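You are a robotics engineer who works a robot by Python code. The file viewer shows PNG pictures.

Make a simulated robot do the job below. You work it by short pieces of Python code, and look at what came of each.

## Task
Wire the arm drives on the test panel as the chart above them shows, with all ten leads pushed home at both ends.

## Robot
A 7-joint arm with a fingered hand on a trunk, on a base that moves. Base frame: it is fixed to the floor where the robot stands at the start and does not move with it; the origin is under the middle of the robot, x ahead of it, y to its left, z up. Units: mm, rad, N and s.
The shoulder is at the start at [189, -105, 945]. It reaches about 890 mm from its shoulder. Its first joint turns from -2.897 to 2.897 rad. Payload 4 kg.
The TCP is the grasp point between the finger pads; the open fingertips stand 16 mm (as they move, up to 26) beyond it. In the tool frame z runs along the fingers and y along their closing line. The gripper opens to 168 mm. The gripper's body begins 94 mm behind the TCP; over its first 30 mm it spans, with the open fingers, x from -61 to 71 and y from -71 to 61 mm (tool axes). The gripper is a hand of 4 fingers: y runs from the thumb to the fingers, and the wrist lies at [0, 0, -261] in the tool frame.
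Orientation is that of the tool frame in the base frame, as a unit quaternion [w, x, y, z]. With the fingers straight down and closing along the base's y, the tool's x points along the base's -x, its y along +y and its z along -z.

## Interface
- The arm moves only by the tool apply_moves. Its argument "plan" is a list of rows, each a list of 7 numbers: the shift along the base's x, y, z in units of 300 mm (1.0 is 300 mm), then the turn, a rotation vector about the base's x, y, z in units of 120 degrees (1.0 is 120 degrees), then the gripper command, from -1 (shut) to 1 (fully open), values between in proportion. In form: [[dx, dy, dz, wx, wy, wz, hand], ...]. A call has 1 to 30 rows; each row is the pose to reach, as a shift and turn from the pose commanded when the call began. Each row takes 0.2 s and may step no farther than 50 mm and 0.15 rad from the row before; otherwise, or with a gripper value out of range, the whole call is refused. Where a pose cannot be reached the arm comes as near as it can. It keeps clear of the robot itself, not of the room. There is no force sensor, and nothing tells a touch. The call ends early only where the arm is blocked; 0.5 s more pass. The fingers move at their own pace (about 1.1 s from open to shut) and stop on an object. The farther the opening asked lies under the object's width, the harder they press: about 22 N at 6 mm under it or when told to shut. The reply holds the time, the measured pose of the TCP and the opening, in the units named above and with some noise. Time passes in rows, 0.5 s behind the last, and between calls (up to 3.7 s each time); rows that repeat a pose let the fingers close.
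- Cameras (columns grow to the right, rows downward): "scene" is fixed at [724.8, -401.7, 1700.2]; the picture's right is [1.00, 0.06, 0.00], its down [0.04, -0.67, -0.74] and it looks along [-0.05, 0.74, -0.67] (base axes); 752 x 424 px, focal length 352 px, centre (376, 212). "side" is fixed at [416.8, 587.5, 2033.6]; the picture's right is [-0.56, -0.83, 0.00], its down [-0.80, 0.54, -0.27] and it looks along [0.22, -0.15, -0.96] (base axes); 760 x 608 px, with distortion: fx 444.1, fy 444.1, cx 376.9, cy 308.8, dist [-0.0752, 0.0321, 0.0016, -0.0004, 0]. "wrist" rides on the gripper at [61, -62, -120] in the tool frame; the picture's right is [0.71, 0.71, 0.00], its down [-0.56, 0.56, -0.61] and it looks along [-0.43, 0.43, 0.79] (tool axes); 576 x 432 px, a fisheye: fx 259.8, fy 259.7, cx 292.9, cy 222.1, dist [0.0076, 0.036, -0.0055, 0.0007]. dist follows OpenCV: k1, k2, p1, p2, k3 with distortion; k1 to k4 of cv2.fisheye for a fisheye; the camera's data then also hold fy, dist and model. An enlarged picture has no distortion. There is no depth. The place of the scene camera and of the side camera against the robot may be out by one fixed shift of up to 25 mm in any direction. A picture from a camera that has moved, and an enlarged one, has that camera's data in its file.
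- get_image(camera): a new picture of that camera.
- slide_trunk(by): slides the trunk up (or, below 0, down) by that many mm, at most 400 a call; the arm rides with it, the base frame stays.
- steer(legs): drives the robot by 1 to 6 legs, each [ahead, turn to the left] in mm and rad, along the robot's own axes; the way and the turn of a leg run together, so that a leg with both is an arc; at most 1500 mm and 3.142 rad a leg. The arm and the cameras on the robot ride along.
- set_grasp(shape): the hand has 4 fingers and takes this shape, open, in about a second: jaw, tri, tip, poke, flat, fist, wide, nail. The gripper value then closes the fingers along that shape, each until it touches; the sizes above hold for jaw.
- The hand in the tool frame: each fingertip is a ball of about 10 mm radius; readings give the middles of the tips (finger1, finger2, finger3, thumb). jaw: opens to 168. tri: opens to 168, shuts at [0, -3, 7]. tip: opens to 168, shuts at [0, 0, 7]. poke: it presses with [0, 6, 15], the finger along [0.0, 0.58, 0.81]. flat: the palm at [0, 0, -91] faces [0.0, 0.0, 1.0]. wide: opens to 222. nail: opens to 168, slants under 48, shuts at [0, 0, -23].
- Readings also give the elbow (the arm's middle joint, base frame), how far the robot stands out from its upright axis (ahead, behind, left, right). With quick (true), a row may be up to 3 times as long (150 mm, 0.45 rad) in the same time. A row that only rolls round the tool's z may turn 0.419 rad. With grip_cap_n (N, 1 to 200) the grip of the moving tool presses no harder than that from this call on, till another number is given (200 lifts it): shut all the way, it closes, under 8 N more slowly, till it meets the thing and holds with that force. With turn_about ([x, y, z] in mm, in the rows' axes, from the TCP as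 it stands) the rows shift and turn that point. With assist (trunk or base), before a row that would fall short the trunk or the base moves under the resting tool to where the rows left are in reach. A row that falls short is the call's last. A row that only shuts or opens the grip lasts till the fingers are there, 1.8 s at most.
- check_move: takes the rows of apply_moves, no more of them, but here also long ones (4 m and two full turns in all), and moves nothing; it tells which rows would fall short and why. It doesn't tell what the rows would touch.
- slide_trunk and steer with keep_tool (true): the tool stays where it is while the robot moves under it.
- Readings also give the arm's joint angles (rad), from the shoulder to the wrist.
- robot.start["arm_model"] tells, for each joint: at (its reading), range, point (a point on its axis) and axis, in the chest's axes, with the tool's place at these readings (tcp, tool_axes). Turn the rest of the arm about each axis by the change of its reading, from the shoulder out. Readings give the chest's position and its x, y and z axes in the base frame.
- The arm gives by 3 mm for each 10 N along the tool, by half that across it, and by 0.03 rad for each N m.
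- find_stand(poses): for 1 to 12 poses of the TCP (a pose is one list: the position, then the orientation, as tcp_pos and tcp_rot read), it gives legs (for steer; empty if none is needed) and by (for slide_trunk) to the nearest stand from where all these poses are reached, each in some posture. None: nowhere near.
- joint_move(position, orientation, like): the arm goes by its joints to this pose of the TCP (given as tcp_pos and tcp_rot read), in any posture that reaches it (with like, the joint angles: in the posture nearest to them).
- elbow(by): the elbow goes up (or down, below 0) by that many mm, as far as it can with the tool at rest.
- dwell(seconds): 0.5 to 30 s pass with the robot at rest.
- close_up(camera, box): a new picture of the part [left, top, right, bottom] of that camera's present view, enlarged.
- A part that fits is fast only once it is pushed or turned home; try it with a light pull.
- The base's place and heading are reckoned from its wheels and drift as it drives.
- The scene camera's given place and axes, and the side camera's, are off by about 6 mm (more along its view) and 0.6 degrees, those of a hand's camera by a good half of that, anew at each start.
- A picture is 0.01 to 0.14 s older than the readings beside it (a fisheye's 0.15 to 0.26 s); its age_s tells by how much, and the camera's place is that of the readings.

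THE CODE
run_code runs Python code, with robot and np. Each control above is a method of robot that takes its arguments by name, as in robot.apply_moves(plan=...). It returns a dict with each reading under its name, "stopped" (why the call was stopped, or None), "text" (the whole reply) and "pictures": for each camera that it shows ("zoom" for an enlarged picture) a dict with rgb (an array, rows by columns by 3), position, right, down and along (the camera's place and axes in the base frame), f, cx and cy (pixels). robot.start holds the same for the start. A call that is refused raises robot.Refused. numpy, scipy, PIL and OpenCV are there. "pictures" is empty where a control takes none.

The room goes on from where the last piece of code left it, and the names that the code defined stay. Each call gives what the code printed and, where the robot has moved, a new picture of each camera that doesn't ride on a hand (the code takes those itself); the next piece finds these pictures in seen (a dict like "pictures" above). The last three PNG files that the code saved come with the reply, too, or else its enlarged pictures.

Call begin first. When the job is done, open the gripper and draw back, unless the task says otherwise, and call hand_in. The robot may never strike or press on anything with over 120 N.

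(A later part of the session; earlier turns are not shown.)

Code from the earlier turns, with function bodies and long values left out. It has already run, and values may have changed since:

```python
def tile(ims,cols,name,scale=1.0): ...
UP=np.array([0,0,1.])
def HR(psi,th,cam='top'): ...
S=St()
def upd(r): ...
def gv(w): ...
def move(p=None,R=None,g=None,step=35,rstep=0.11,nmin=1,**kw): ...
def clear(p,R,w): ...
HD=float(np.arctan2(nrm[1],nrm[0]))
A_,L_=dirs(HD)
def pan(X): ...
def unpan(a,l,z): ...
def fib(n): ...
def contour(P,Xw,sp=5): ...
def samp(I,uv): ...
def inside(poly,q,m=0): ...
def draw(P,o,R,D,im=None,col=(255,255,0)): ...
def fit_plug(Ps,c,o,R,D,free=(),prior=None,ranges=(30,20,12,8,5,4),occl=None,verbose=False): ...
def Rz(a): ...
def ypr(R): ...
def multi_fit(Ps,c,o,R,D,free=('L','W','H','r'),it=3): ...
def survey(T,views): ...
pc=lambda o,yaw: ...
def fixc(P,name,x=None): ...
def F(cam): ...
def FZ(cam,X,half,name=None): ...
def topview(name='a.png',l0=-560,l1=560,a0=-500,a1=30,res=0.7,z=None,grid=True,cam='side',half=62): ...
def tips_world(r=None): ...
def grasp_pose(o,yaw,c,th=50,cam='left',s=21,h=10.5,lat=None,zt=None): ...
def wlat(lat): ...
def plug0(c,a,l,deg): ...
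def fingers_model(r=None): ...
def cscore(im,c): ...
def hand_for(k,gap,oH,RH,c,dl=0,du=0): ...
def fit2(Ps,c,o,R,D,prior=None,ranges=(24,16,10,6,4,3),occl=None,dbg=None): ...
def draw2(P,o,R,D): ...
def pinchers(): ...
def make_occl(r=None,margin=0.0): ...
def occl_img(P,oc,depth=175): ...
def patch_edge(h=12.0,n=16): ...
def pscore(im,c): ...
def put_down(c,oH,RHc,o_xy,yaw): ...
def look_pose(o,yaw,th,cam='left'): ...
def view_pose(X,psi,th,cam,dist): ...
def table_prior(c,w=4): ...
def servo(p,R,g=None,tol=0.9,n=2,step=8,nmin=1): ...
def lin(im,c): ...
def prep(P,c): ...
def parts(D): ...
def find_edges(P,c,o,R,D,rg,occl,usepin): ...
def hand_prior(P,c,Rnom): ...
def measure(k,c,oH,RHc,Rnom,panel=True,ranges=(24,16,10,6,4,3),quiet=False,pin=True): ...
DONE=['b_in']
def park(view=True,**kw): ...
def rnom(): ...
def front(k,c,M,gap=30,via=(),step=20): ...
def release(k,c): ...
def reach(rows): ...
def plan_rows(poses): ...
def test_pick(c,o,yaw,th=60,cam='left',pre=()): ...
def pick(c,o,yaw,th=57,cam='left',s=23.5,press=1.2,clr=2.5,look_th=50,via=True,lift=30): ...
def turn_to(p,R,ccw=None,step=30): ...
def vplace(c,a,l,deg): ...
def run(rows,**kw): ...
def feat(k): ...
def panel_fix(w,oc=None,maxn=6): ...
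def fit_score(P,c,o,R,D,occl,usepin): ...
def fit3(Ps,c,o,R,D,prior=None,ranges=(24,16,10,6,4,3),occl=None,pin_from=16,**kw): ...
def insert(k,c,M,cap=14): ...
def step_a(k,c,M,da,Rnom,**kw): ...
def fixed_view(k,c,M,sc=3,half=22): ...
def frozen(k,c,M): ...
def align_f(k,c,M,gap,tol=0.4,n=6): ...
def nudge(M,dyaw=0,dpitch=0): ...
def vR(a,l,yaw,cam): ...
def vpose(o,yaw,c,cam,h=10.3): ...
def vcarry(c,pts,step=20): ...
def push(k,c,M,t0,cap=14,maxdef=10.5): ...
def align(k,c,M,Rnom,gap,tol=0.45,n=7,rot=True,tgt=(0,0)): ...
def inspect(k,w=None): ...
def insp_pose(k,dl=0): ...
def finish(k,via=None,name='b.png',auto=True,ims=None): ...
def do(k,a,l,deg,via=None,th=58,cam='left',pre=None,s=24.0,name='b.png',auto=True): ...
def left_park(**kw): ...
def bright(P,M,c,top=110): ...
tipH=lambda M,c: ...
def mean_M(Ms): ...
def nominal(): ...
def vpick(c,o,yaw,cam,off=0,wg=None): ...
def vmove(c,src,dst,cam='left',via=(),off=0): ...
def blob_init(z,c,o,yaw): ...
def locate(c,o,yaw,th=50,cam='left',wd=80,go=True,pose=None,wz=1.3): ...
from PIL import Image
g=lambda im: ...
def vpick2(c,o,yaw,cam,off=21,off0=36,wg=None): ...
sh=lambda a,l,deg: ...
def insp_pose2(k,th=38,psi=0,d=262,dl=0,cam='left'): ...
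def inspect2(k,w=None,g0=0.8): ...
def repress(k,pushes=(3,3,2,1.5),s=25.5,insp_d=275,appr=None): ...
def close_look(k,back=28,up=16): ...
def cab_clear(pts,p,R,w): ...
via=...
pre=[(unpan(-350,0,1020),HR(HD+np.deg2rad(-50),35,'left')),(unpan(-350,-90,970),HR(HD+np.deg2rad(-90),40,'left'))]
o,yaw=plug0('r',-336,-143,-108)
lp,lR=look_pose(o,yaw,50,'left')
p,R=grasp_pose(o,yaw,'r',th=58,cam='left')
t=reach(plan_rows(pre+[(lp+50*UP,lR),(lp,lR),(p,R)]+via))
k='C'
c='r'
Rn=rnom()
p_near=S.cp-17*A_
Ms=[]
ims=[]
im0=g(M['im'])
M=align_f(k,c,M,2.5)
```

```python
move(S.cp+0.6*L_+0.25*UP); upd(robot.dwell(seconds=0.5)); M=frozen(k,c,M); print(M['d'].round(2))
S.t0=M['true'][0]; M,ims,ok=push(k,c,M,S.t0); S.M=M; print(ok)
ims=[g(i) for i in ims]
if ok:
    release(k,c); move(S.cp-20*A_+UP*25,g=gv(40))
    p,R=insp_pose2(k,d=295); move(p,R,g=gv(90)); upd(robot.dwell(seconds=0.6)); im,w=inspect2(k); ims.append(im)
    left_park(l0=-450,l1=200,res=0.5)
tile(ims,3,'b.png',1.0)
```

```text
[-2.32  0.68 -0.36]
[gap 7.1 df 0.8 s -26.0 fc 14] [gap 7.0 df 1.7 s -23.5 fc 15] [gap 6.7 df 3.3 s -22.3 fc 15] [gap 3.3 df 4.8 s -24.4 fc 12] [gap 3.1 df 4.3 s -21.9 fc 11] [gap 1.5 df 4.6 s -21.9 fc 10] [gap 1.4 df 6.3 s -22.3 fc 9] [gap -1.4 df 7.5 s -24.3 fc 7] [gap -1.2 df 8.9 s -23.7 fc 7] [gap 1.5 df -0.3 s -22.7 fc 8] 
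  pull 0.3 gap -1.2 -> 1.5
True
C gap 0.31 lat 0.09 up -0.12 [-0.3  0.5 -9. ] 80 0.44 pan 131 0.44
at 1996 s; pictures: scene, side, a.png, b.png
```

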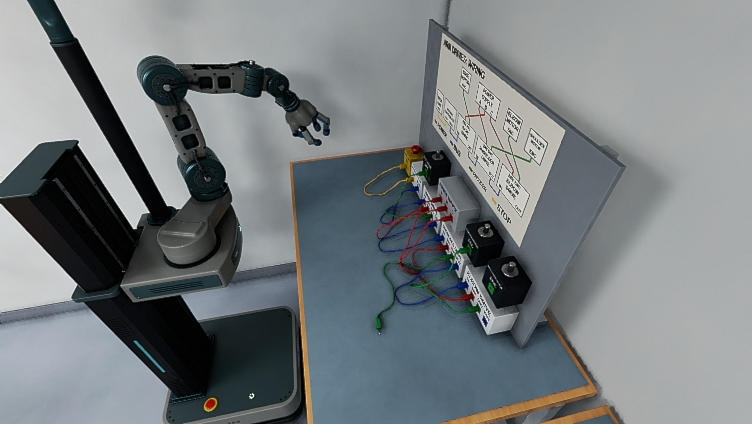

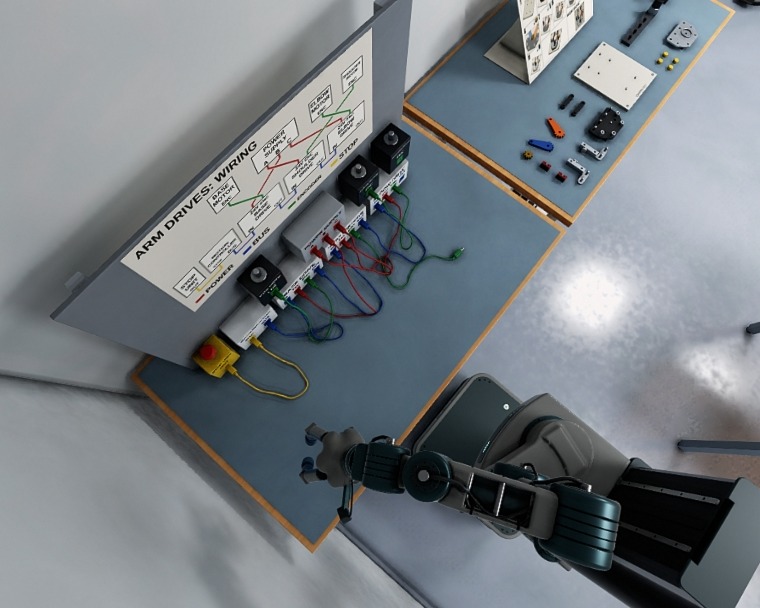

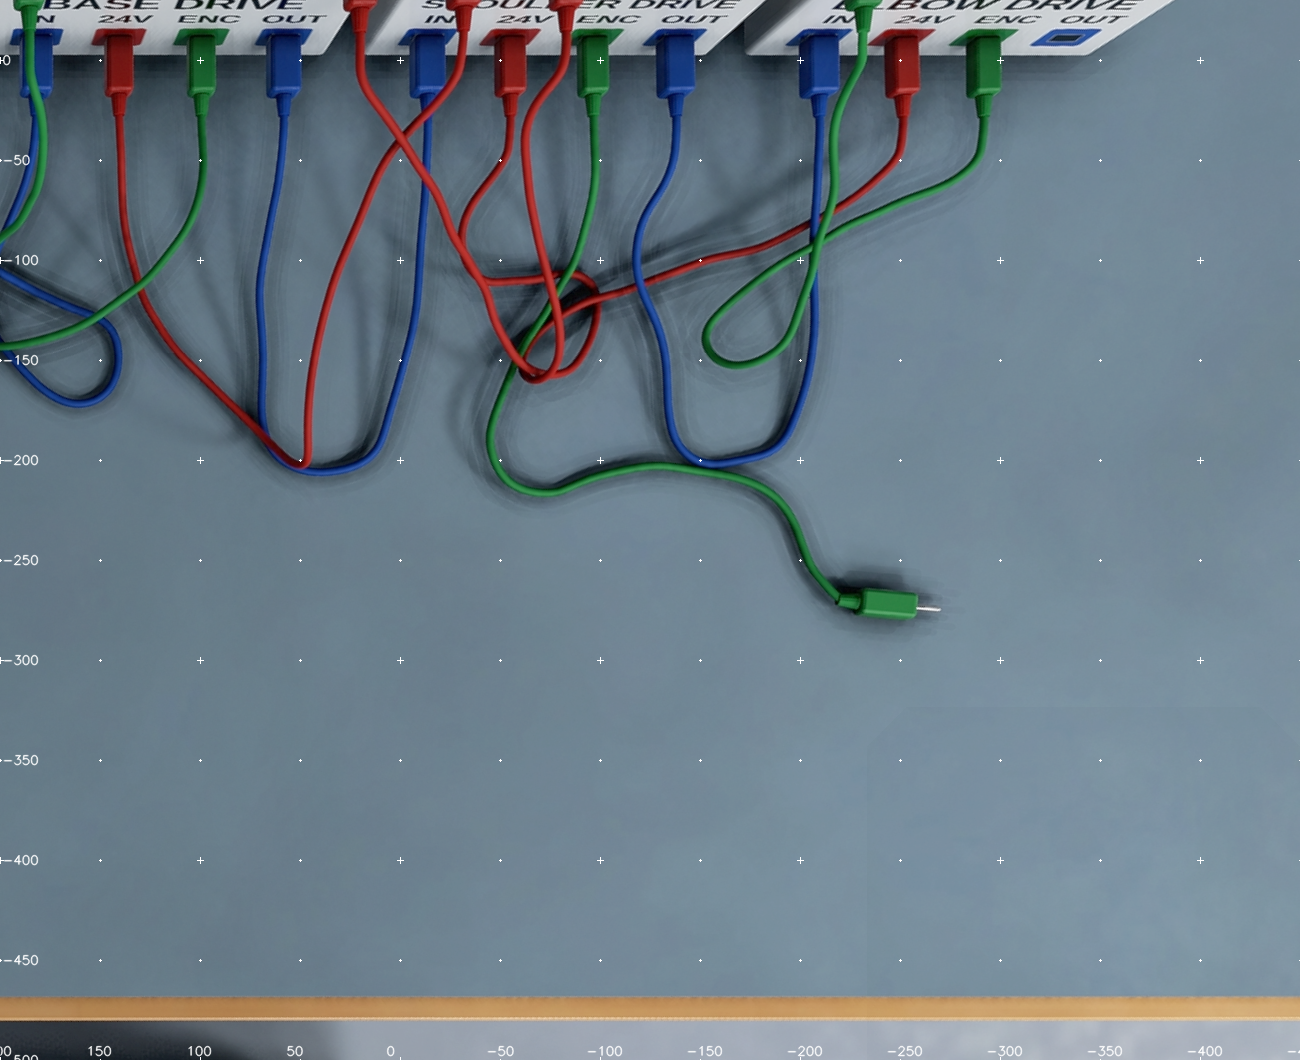

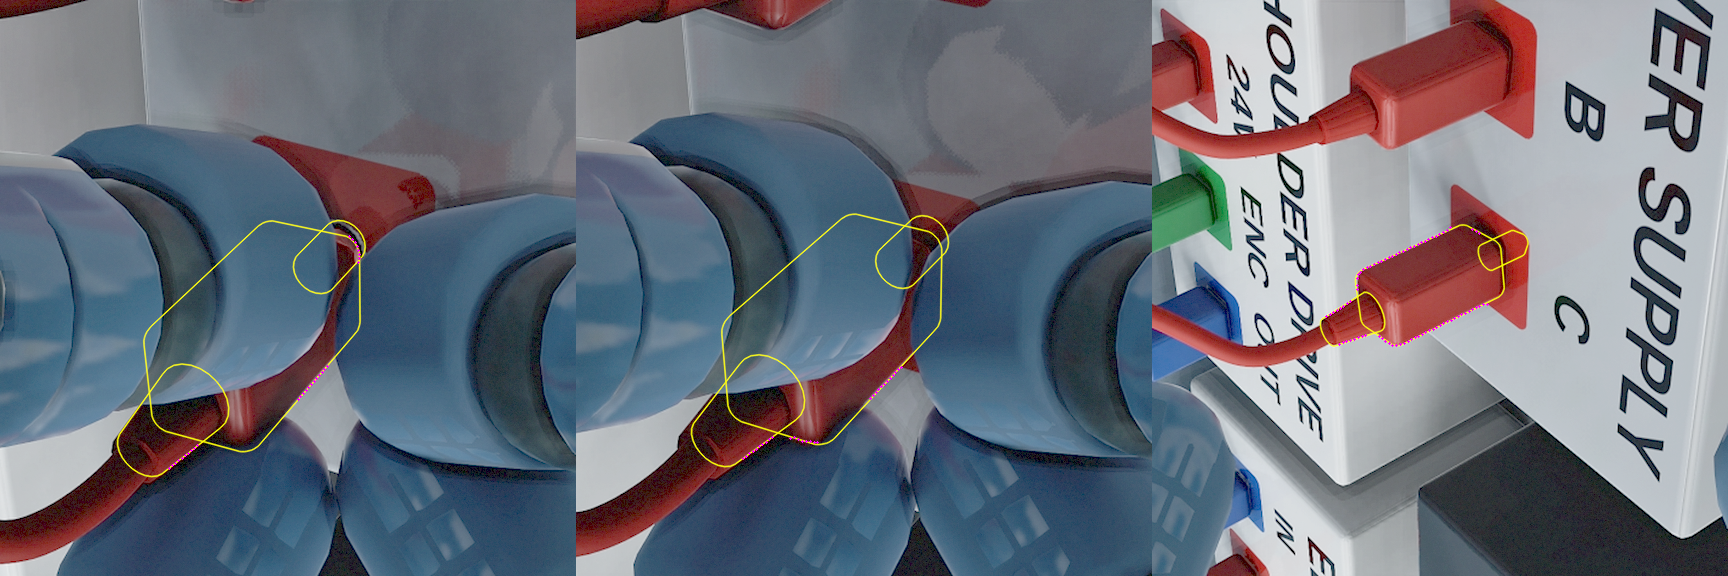

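```python
via=[(unpan(-250,-262,915),HR(HD+np.deg2rad(-70),58,'left')),(unpan(-185,-282,985),HR(HD+np.deg2rad(-35),58,'left')),(unpan(-115,-292,1008),HR(HD+np.deg2rad(-8),58,'left'))]
pre=[(unpan(-350,0,1020),HR(HD+np.deg2rad(-50),35,'left')),(unpan(-320,-190,980),HR(HD+np.deg2rad(-80),40,'left'))]
o,yaw=plug0('g',-272,-245,-95); lp,lR=look_pose(o,yaw,50,'left'); p,R=grasp_pose(o,yaw,'g',th=58,cam='left')
pe,Re=hand_for('sm',-14,np.array([-9.7,-9.7,6.3])+rnom()@np.array([23,0,-3.2]),rnom(),'g')
t=reach(plan_rows(pre+[(lp+50*UP,lR),(lp,lR),(p,R)]+via+[(pe+8*A_,Re)])); print(t[:400])
if 'every row' in t:
    ok=do('sm',-272,-245,-95,via=via,pre=pre,s=25.5,th=58,auto=False); print(ok,DONE)
```

```text
every row is in reach
every row is in reach [ -2.5 149.2] [ 31.1 131.7]
located [-275.2 -260.7  824.6] moved [-1.4 -2.2  0.1] [-94.7   0.2   0. ] 134 22 0.44
located [-274.8 -261.1  824.7] moved [ 0.5 -0.3  0.2] [-95.2   0.    0. ] 74 6 0.34
  corr [-2.6 -1.9 -0.8]
located [-273.  -258.6  824.9] moved [1.1 2.9 0.2] [-95.    0.1  -0.1] 91 15 0.4
  corr [-2.1  0.1  0.3]
  down [12.8 13. ] [1.  1.2 3.2]
  held: pinch [-21.7  -0.    3.5] ypr in hand [ 1.4 -0.2  0. ] 43 14 0.39 19.2 [[11.1, -0.1, 2.7], [0.5, 11.3, 3.3], [-19.4, -0.3, 7.6], [-0.3, -17.3, 6.2]]
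tip [-17.77   2.65  -0.25] gap 31.7 ypr [ 0.7 -0.1  0.3] pinch [-21.4  -0.    4. ] n45/13 r0.34 t-c [2.6 2.1 0.4] fcl 35.3 op 18.9 | pan n197 sd0.25 rms0.29
check before inserting
False ['b_in', 'mc_bus', 'mc_stop', 'stop', 'e_24', 'e_in', 's_out', 'e_enc', 'em', 's_enc', 's_24', 'b_24', 'b_enc', 'b_out', 's_in', 'B', 'bm', 'A', 'C']
at 2023 s; pictures: scene, side, b.png
```

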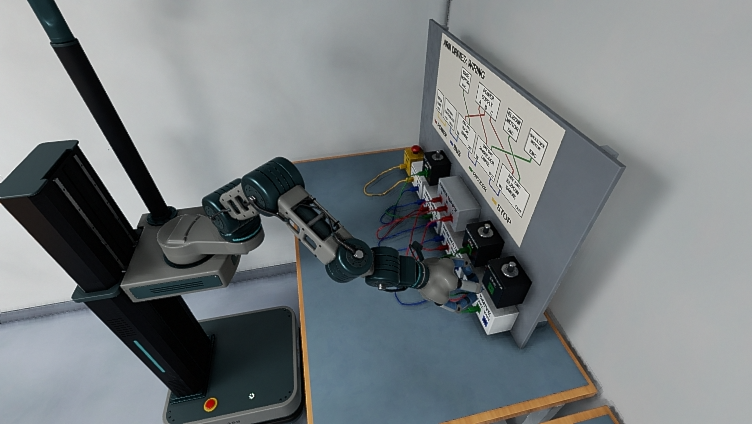

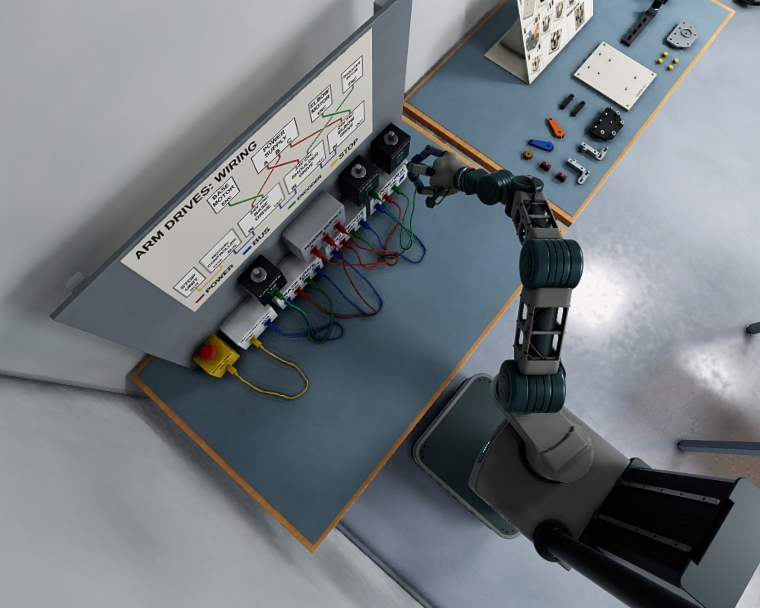

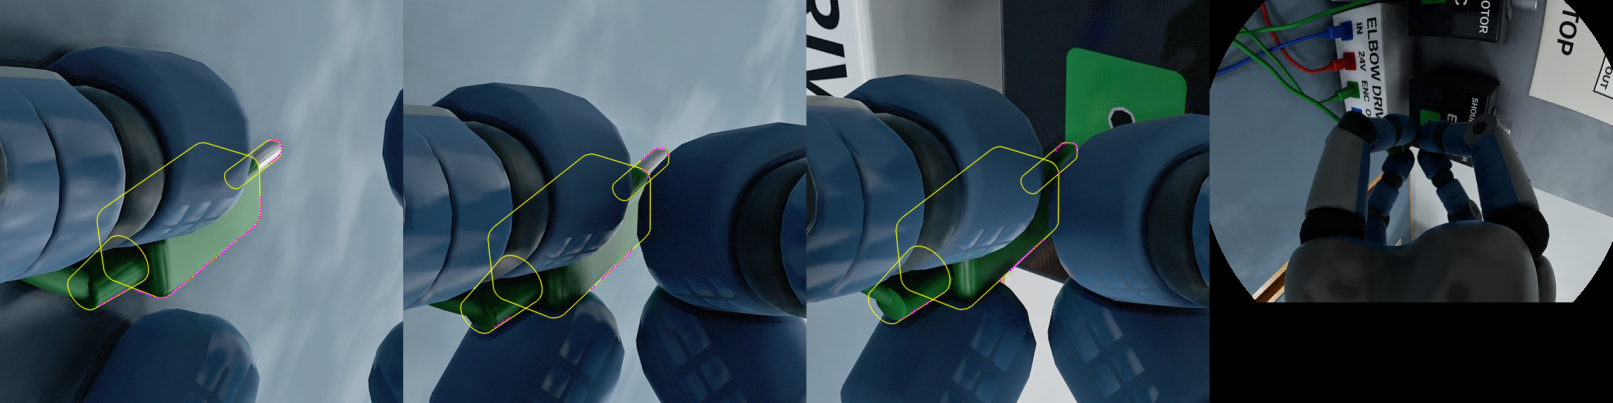

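```python
k='sm'; c='g'; Rn=rnom(); M=S.M; p_near=S.cp.copy(); Ms=[M]; ims=[]
print('  tip in hand',(M['oH']+M['RH'][:,0]*13.9).round(2),ypr(Rn.T@M['RH']).round(1))
for d in [(-40,10,0),(-25,15,-10)]:
    move(S.cp+d[0]*A_+d[1]*L_+d[2]*UP,step=15); upd(robot.dwell(seconds=0.7))
    M=measure(k,c,M['oH'],M['RH'],Rn,panel=False,ranges=(16,10,6,4,3)); Ms.append(M); ims.append(g(M['im']))
    print('  tip in hand',(M['oH']+M['RH'][:,0]*13.9).round(2),ypr(Rn.T@M['RH']).round(1))
M=mean_M(Ms); move(p_near,step=15); upd(robot.dwell(seconds=0.6))
M=align_f(k,c,M,8,tol=1.0); ims.append(g(M['im'])); M=align_f(k,c,M,2.5); S.M=M; ims.append(g(M['im']))
M2=measure(k,c,M['oH'],M['RH'],Rn,ranges=(5,4,3))
tile(ims,2,'b.png',1.1)
```

```text
tip in hand [ 1.28  1.83 39.06] [ 0.6 -0.3 -0.1]
tip [-55.19  12.74  -0.45] gap 69.1 ypr [ 0.1 -0.5  0.2] pinch [-22.   -0.    3.7] n39/7 r0.3 t-c [4.7 2.6 0.3] fcl 75.1 op 18.9
  tip in hand [ 1.14  2.19 39.53] [-0.  -0.9 -0.1]
tip [-81.51  28.35  -9.27] gap 95.4 ypr [ 0.2 -0.2  0.8] pinch [-21.8   0.    3.8] n46/13 r0.24 t-c [3.5 3.1 1.2] fcl 101.5 op 18.9
  tip in hand [ 1.31  2.25 39.31] [ 0.1 -0.4  0.5]
aligned(f) [-8.3 -0.3 -0. ] [ 0.3 -0.2  0.5] 2 0.26
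aligned(f) [-2.4  0.3 -0.3] [ 0.3 -0.3  0.4] 1 0.28
tip [-1.36 -0.39 -0.68] gap 15.3 ypr [-0.7 -1.3  0.6] pinch [-22.8  -0.    3.6] n39/12 r0.28 t-c [ 2.2  1.6 -0.4] fcl 22.2 op 18.9 | pan n164 sd0.28 rms0.20
at 2032 s; pictures: scene, side, b.png
```

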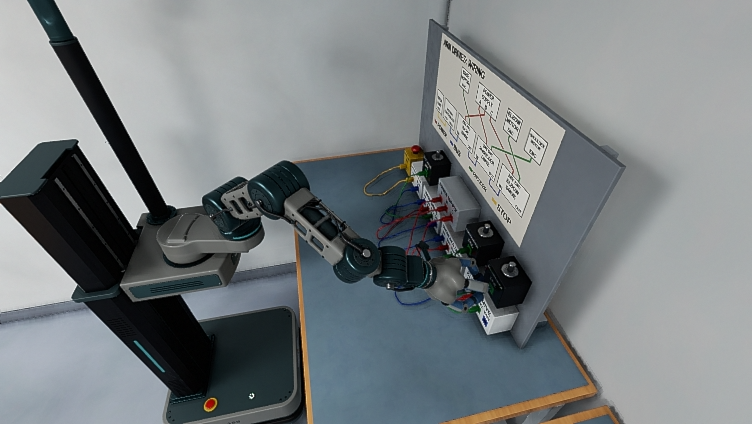

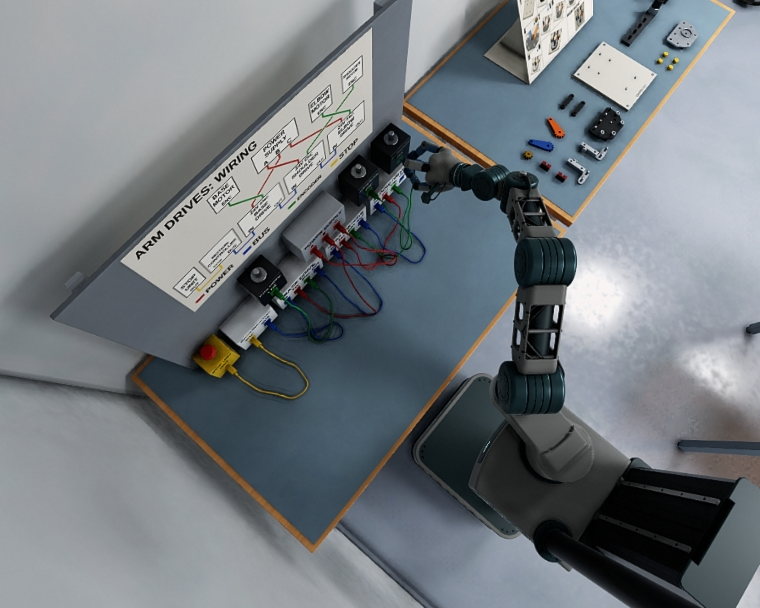

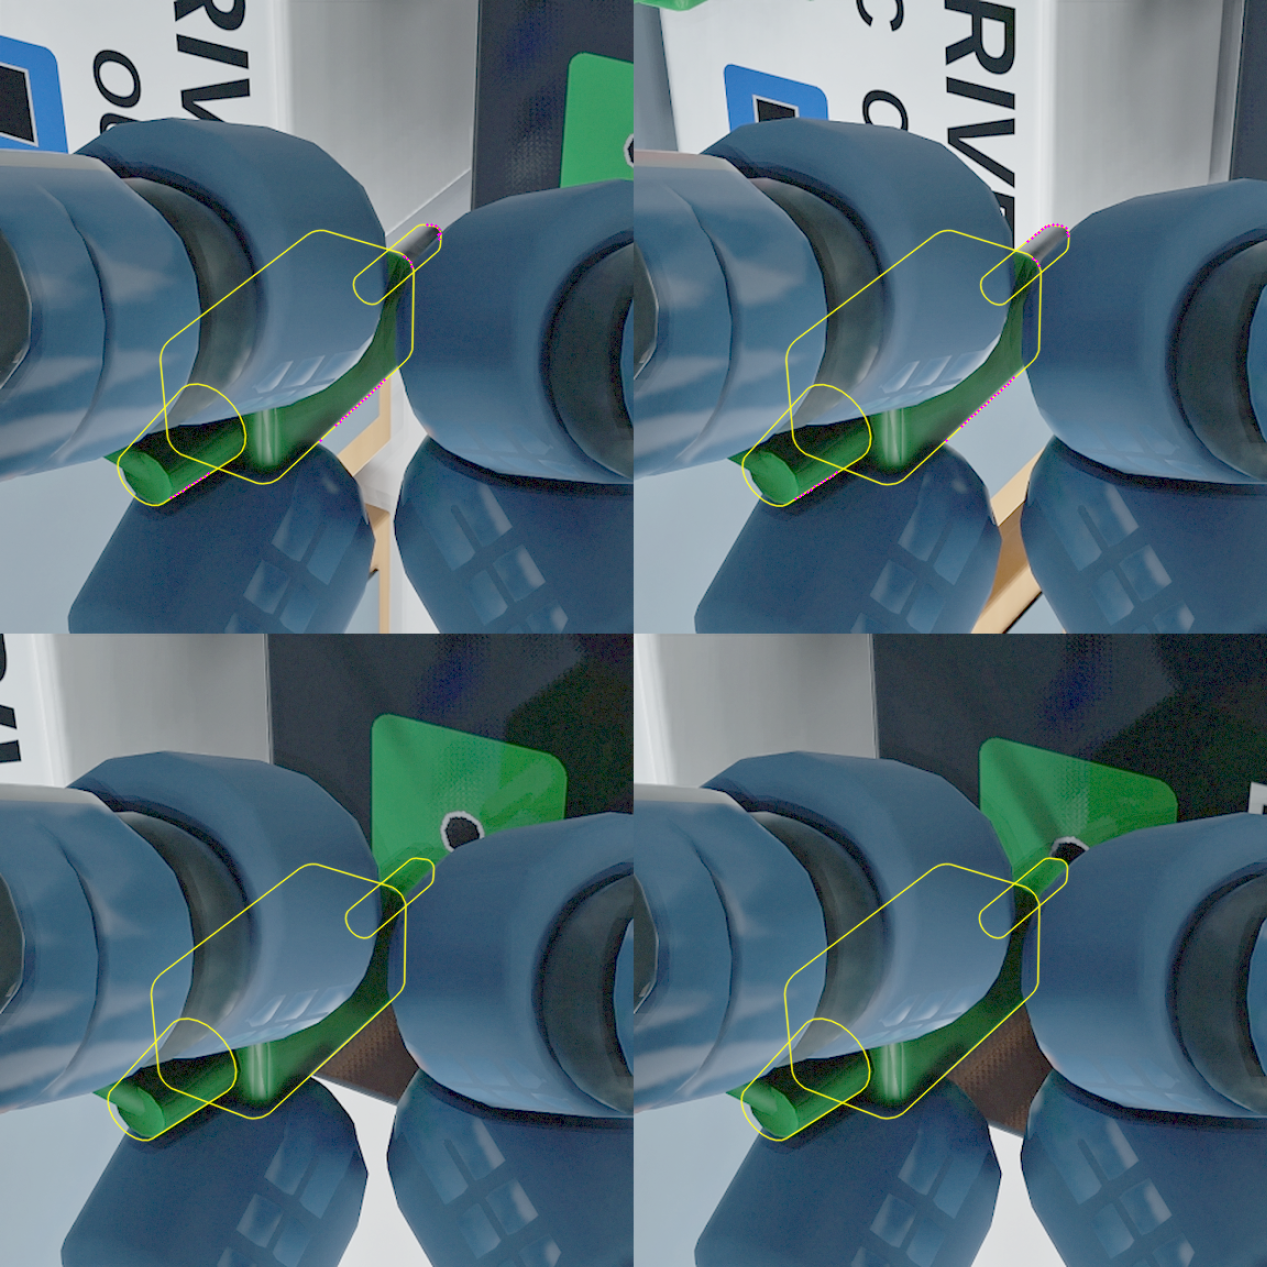

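```python
move(S.cp+0.45*UP); upd(robot.dwell(seconds=0.5)); M=frozen(k,c,M); print(M['d'].round(2))
S.t0=M['true'][0]; M,ims,ok=push(k,c,M,S.t0); S.M=M; print(ok)
ims=[g(i) for i in ims]
if ok:
    release(k,c); move(S.cp-30*A_+UP*45,g=gv(40))
    p,R=insp_pose2(k,d=310); print(pan(p).round(),np.round(clear(p,R,90),1)); move(p,R,g=gv(90)); upd(robot.dwell(seconds=0.6)); im,w=inspect2(k); ims.append(im)
tile(ims,3,'b.png',1.0)
```

```text
[-2.28  0.14  0.67]
[gap 10.1 df -0.1 s -25.1 fc 18] [gap 7.0 df 0.6 s -26.2 fc 17] [gap 7.3 df 1.2 s -23.5 fc 16] [gap 5.2 df 2.8 s -24.2 fc 14] [gap 5.1 df 5.2 s -23.8 fc 12] [gap 4.7 df 6.6 s -23.7 fc 12] [gap 3.6 df 7.0 s -23.4 fc 13] [gap 3.2 df 8.4 s -23.3 fc 10] [gap 3.4 df 9.7 s -22.4 fc 8] [gap -0.3 df 7.9 s -22.3 fc 4] [gap -0.5 df 9.5 s -22.0 fc 4] [gap -1.4 df -0.4 s -25.0 fc 7] 
  pull 0.4 gap -0.5 -> -1.4
True
[ -87. -191. 1079.] [221.3  41.7]
sm gap 0.31 lat 0.02 up -0.05 [-0.3  0.5  7. ] 72 0.33 pan 72 0.47
at 2053 s; pictures: scene, side, b.png
```

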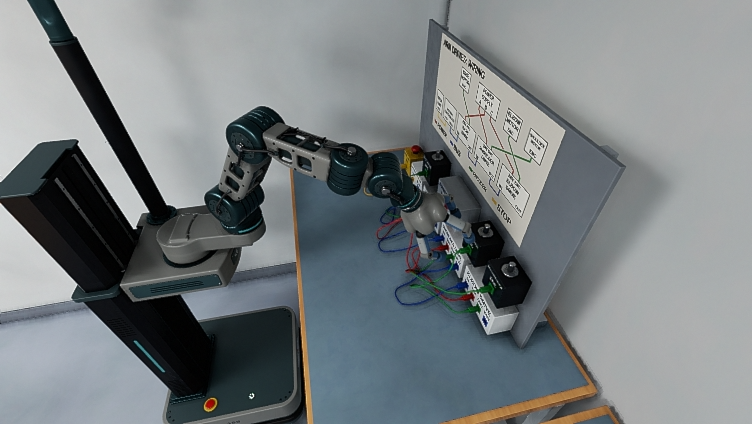

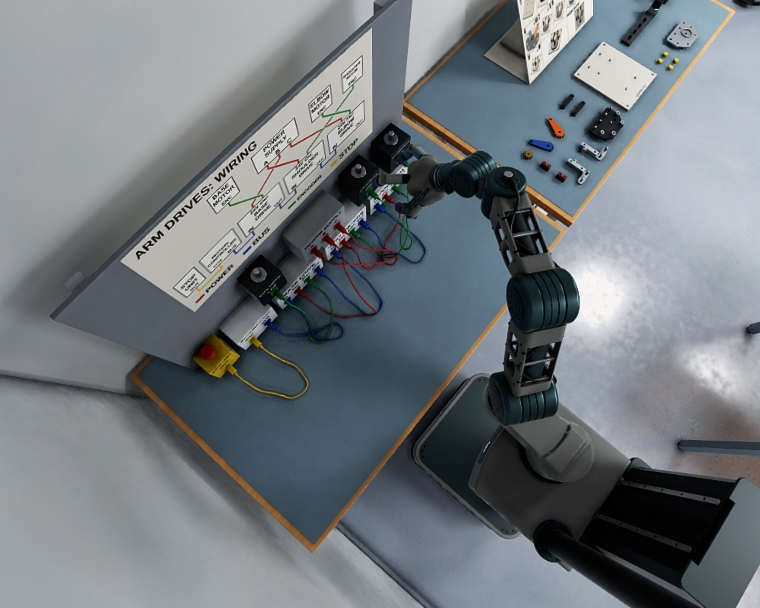

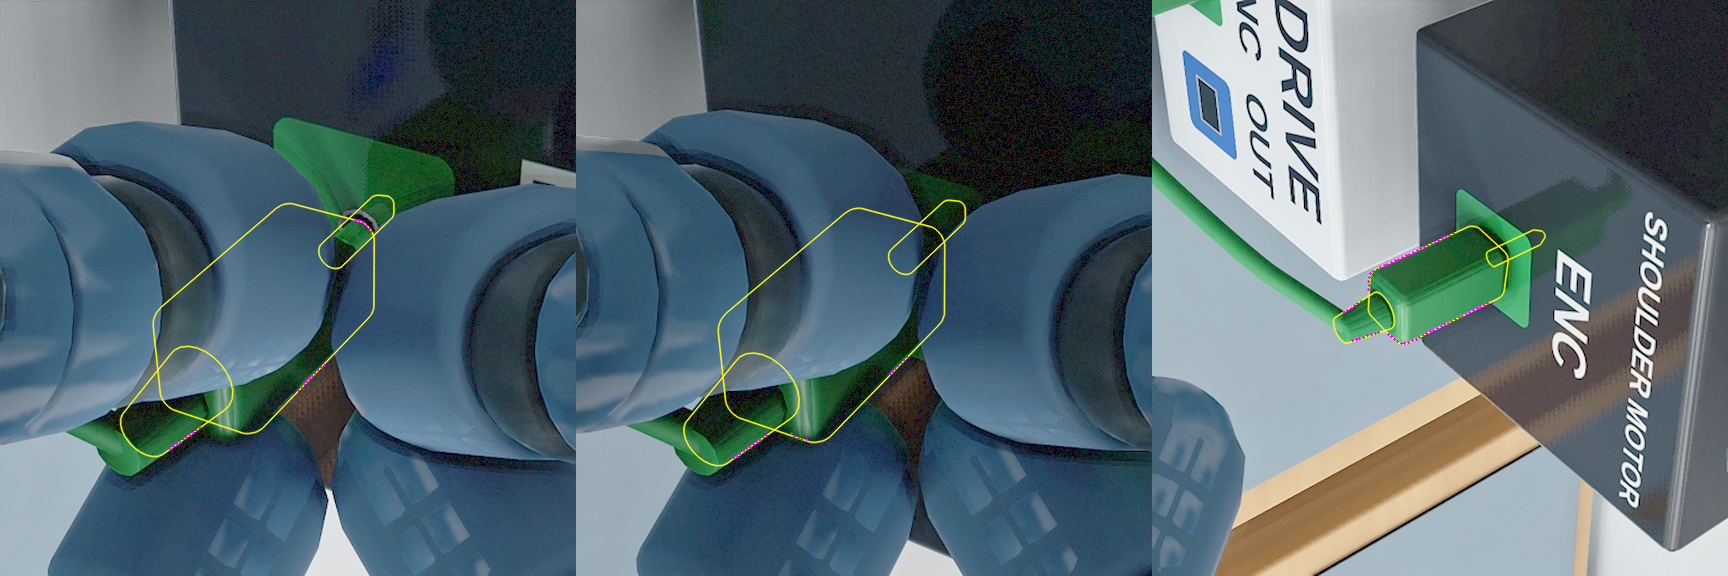

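```python
order=[('em',300),('C',300),('B',300),('A',300),('bm',300),('e_enc',400),('e_24',400),('e_in',400),('s_out',400),('s_enc',400),('s_24',400),('s_in',400),('b_out',400),('b_enc',400),('b_24',400),('b_in',400),('mc_bus',385),('mc_stop',280),('stop',280)]
FI={'sm':im}
for k,d in order:
    p,R=insp_pose2(k,d=d)
    if k=='e_enc': move(S.cp-70*A_); move(p-50*A_+40*UP,R)
    move(p,R,g=gv(90)); upd(robot.dwell(seconds=0.6)); FI[k],z=inspect2(k)
ks=list(FI)
tile([FI[k] for k in ks[:10]],4,'a.png',0.8); tile([FI[k] for k in ks[10:]],4,'b.png',0.8)
move(S.cp-150*A_+80*UP-40*L_)
```

```text
em gap -0.18 lat 0.06 up -0.10 [-0.1  0.6  5.6] 76 0.39 pan 164 0.32
C gap -0.19 lat 0.12 up -0.14 [-0.2  0.5 -9.8] 74 0.41 pan 131 0.46
B gap -0.09 lat 0.00 up -0.03 [0.  0.2 9.3] 75 0.26 pan 128 0.28
A gap 0.51 lat 0.06 up -0.11 [-0.8  1.2  9.4] 77 0.41 pan 84 0.39
bm gap 0.14 lat 0.07 up -0.10 [0.2 0.1 7.7] 76 0.37 pan 32 0.62
e_enc gap 0.76 lat 0.13 up -0.13 [-0.2  0.2 10.9] 57 0.39 pan 269 0.25
e_24 gap 0.69 lat -0.12 up 0.12 [  0.6  -0.5 -10.2] 49 0.3 pan 273 0.23
e_in gap 0.16 lat 0.04 up -0.07 [0.  0.2 0.2] 60 0.63 pan 180 0.37
s_out gap -0.04 lat 0.03 up -0.05 [ 0.1  0.1 -0.1] 49 0.63 pan 203 0.27
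s_enc gap 0.07 lat 0.07 up -0.08 [0.  0.1 7.6] 54 0.38 pan 262 0.2
s_24 gap 0.45 lat 0.01 up -0.01 [ 0.1 -0.1 10.9] 40 0.24 pan 214 0.24
s_in gap -0.25 lat 0.02 up -0.06 [ 0.5 -0.2  0.1] 57 0.57 pan 176 0.29
b_out gap 0.15 lat -0.02 up -0.02 [0.1 0.2 0.1] 58 0.6 pan 91 0.58
b_enc gap -0.22 lat 0.14 up -0.15 [-0.5  0.6  0.3] 49 0.52 pan 88 0.39
b_24 gap 0.10 lat -0.00 up -0.01 [0.1 0.1 9.2] 56 0.42 pan 33 0.74
b_in gap -0.44 lat 0.21 up -0.22 [-0.9  1.  -0. ] 50 0.71 pan 0 0.9
mc_bus gap 0.71 lat 0.06 up -0.10 [ 0.4 -0.1  0.3] 62 0.67 pan 0 0.9
mc_stop gap 0.31 lat 0.05 up -0.10 [ 0.4  0.2 -8.2] 85 0.45 pan 69 0.58
stop gap 1.79 lat 0.20 up -0.23 [-2.1  1.4 -3.6] 59 0.64 pan 0 0.9
at 2088 s; pictures: scene, side, a.png, b.png
```

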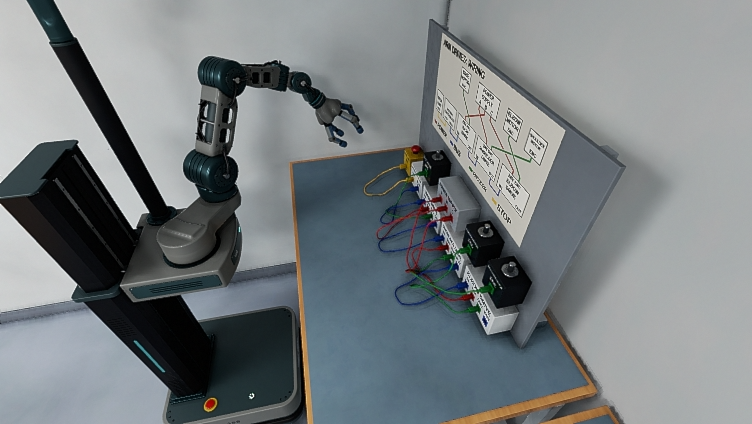

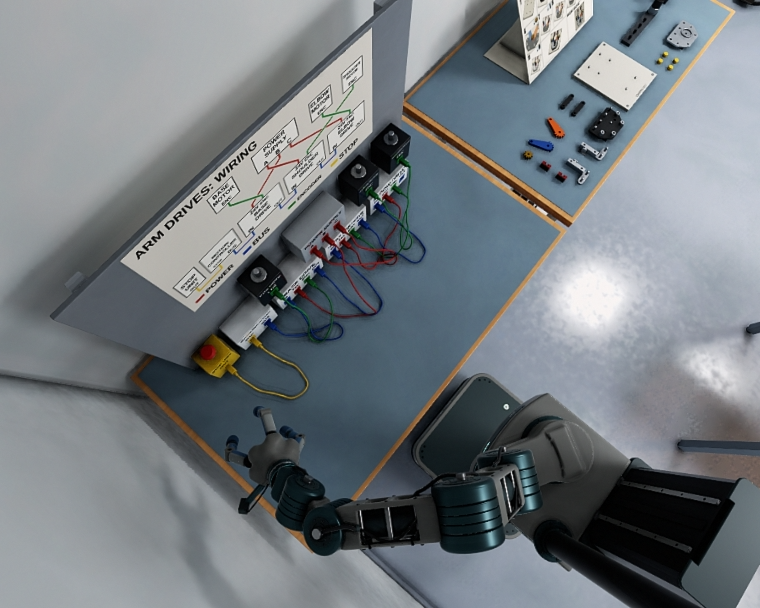

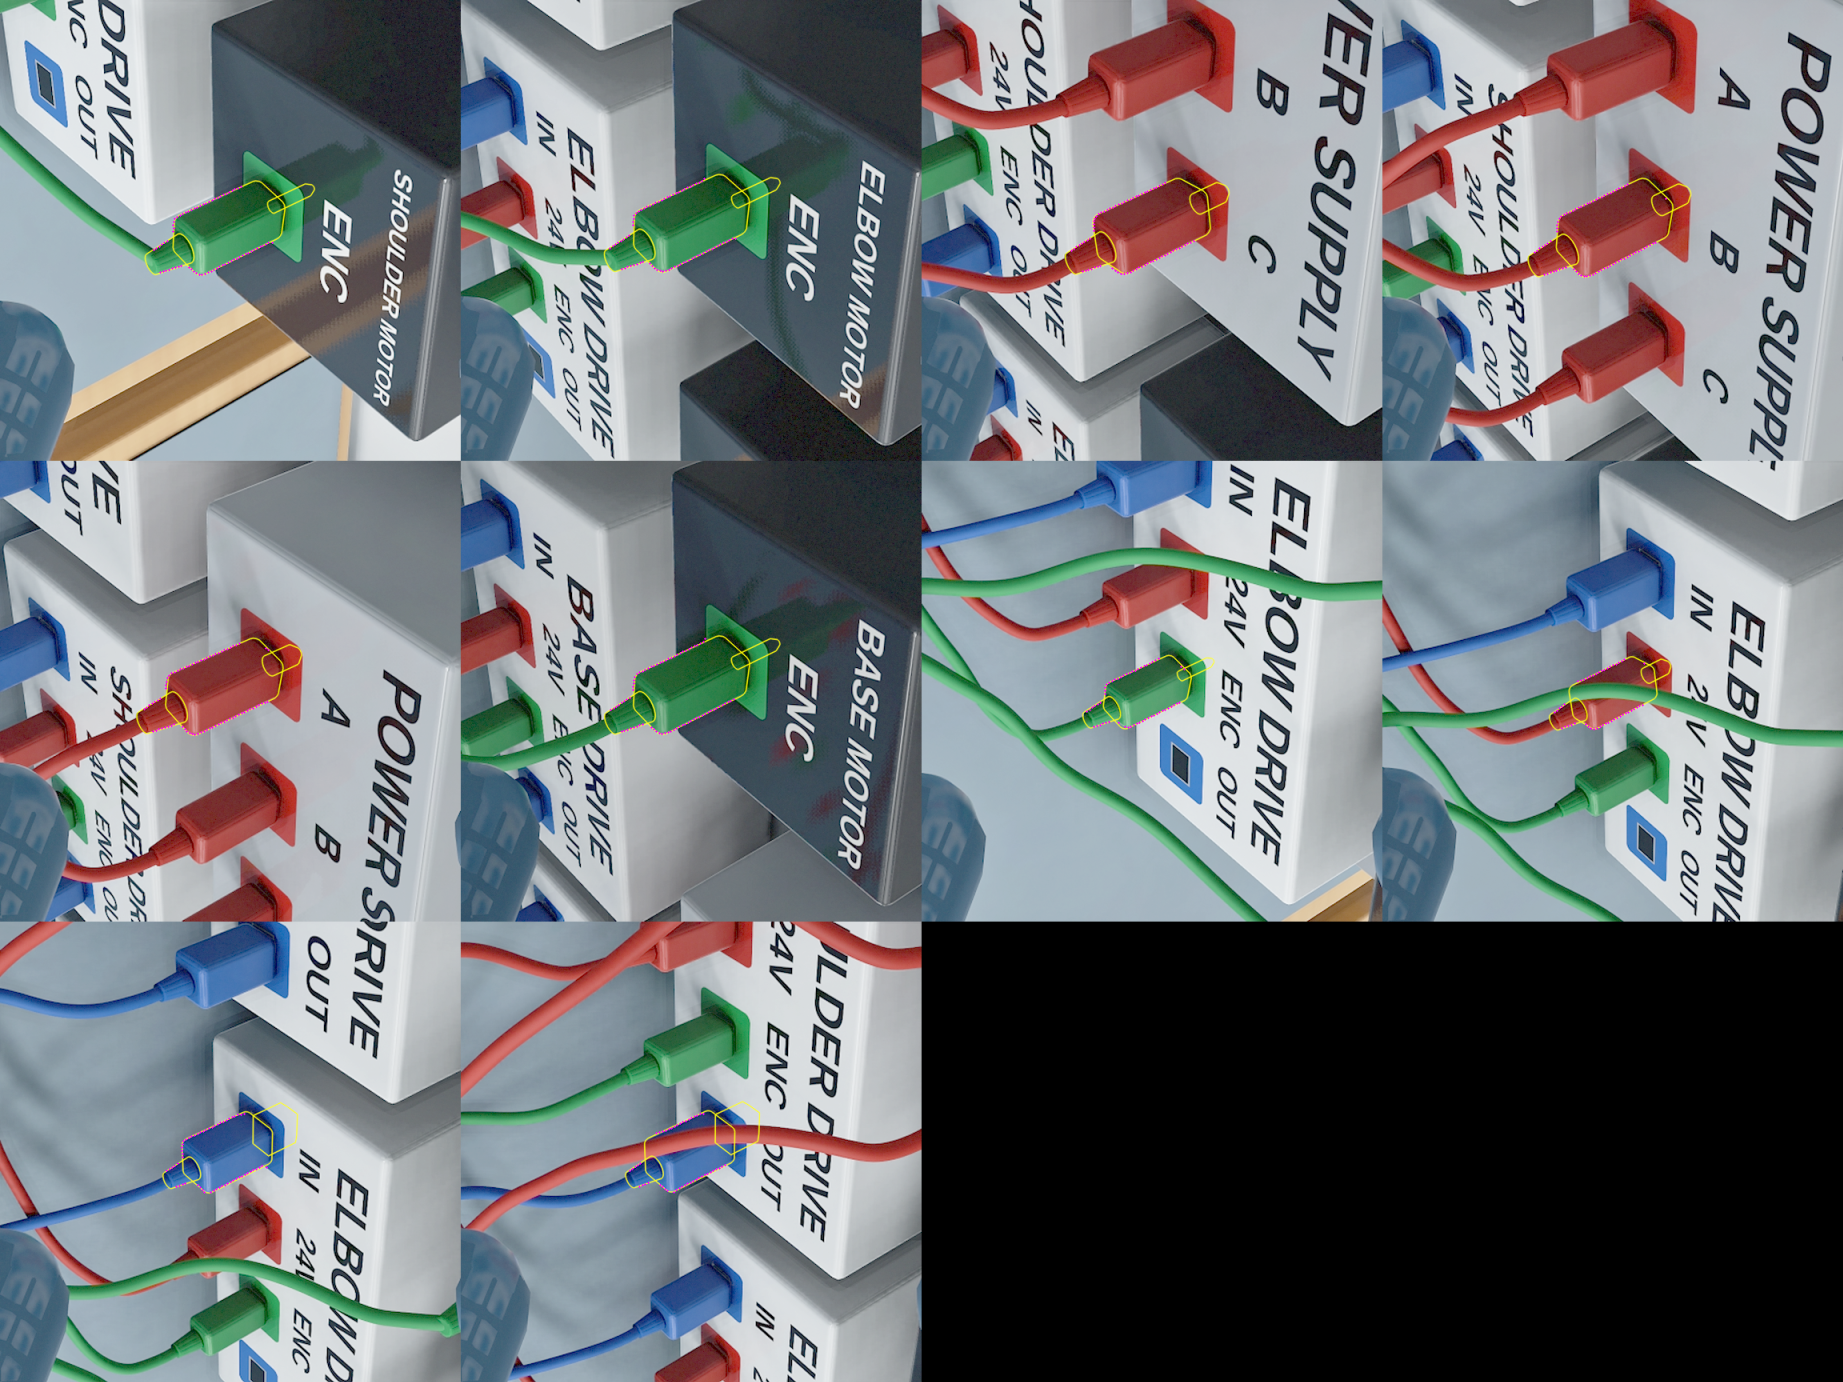

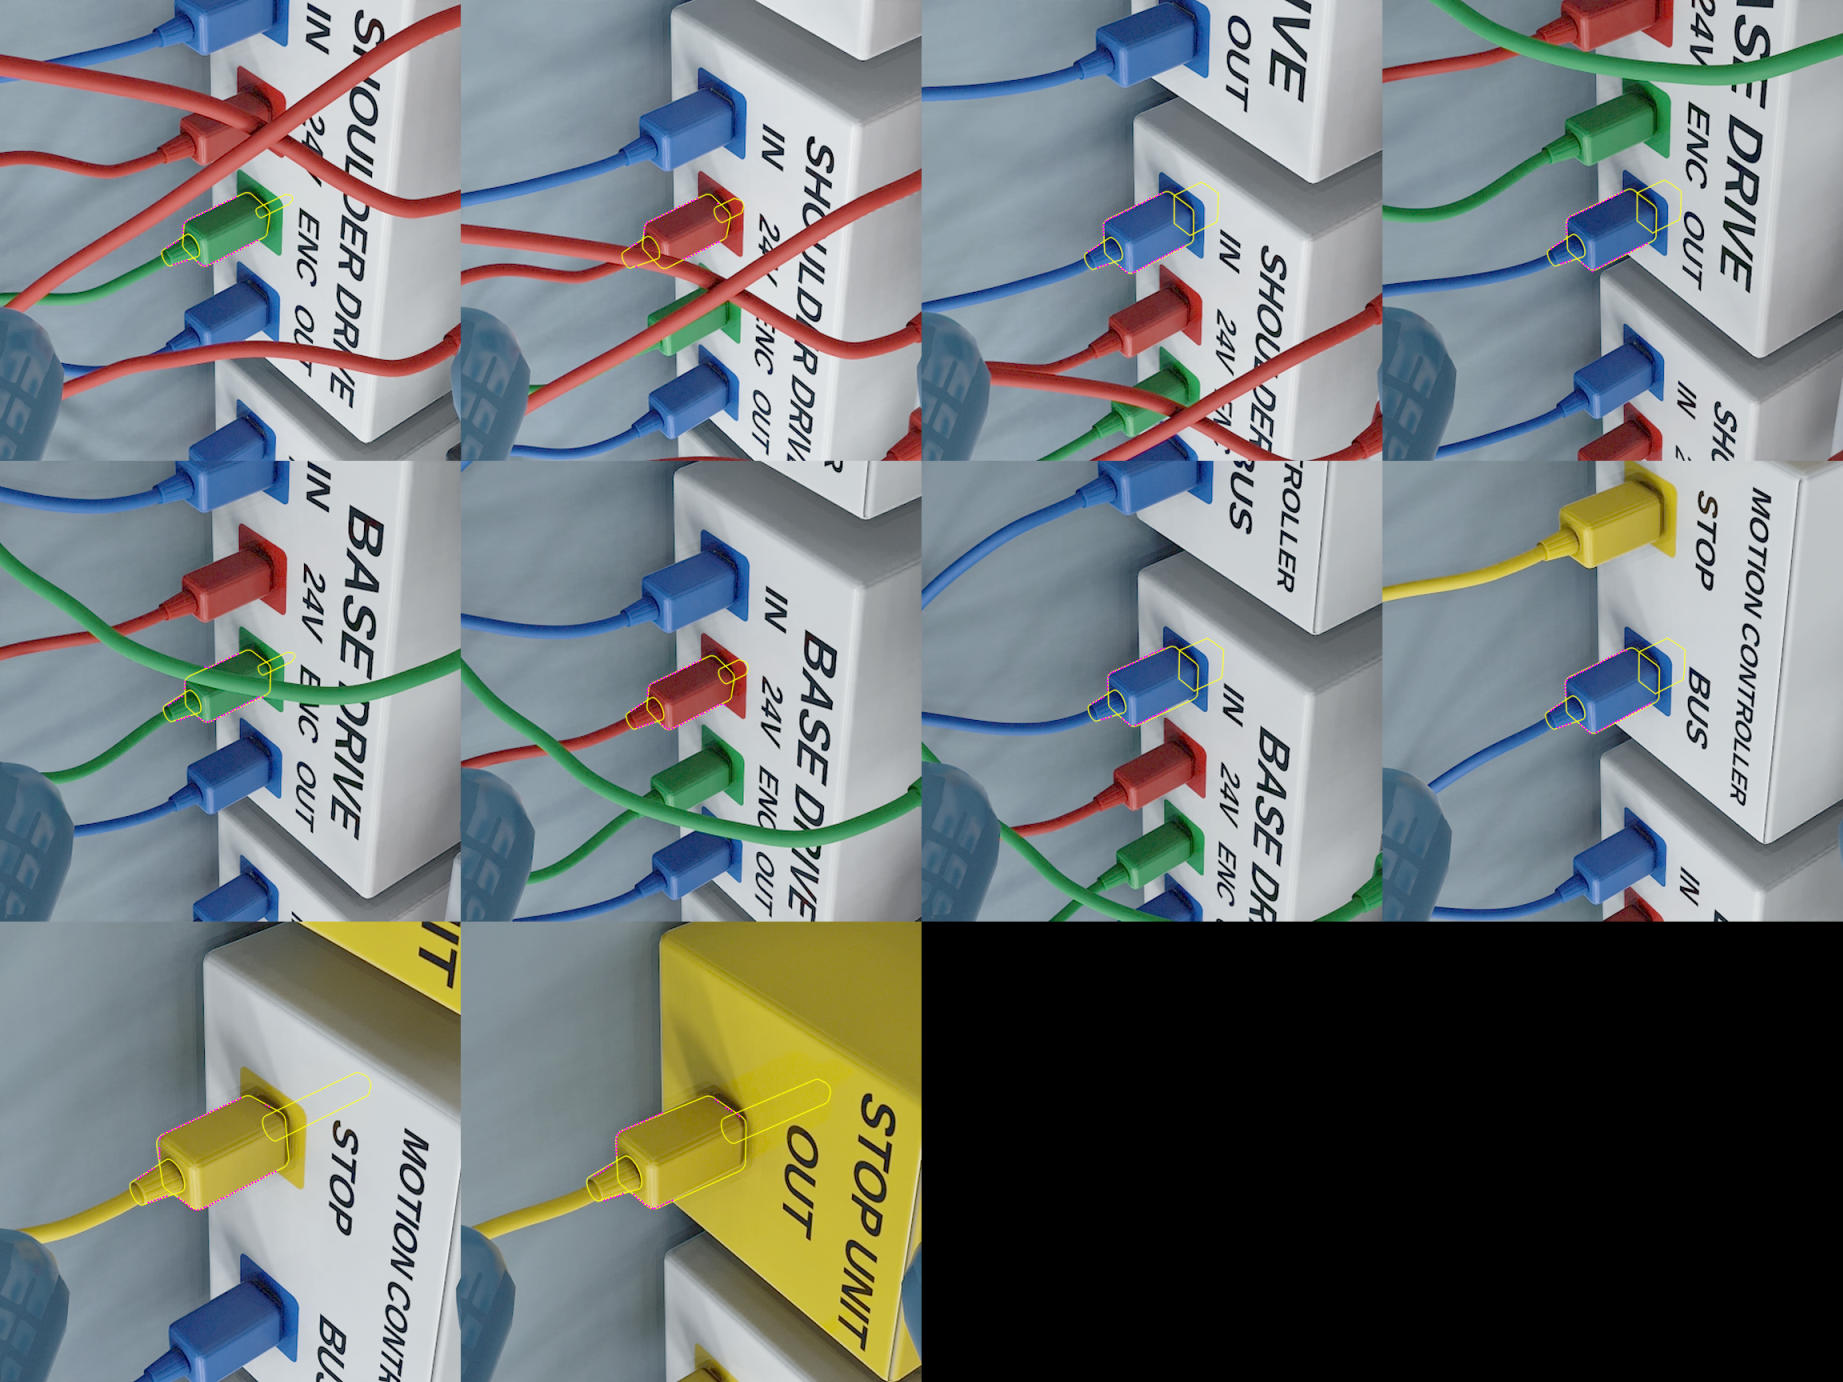

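```python
move(unpan(-230,420,960),HR(HD,58,'left'),g=gv(wlat(22)))
im1=close_look('stop',back=22,up=8); im2=close_look('mc_stop',back=22,up=8)
tile([im1,im2],2,'b.png',1.2)
move(unpan(-300,400,1040),g=gv(40)); left_park(l0=-400,l1=500,a0=-260,a1=40,res=0.5)
o=unpan(110,50,1180)
P=FZ('scene',o,130); Image.fromarray(P['rgb']).save('c.png')
```

```text
stop gap 0.05 lat -0.10 up 0.08 [ 0.2 -0.   0.6] 27 0.38 pan 69 0.64
mc_stop gap 0.22 lat -0.19 up 0.01 [-0.1  0.6 -0.8] 81 0.52 pan 114 0.36
at 2107 s; pictures: scene, side, b.png, a.png, c.png
```

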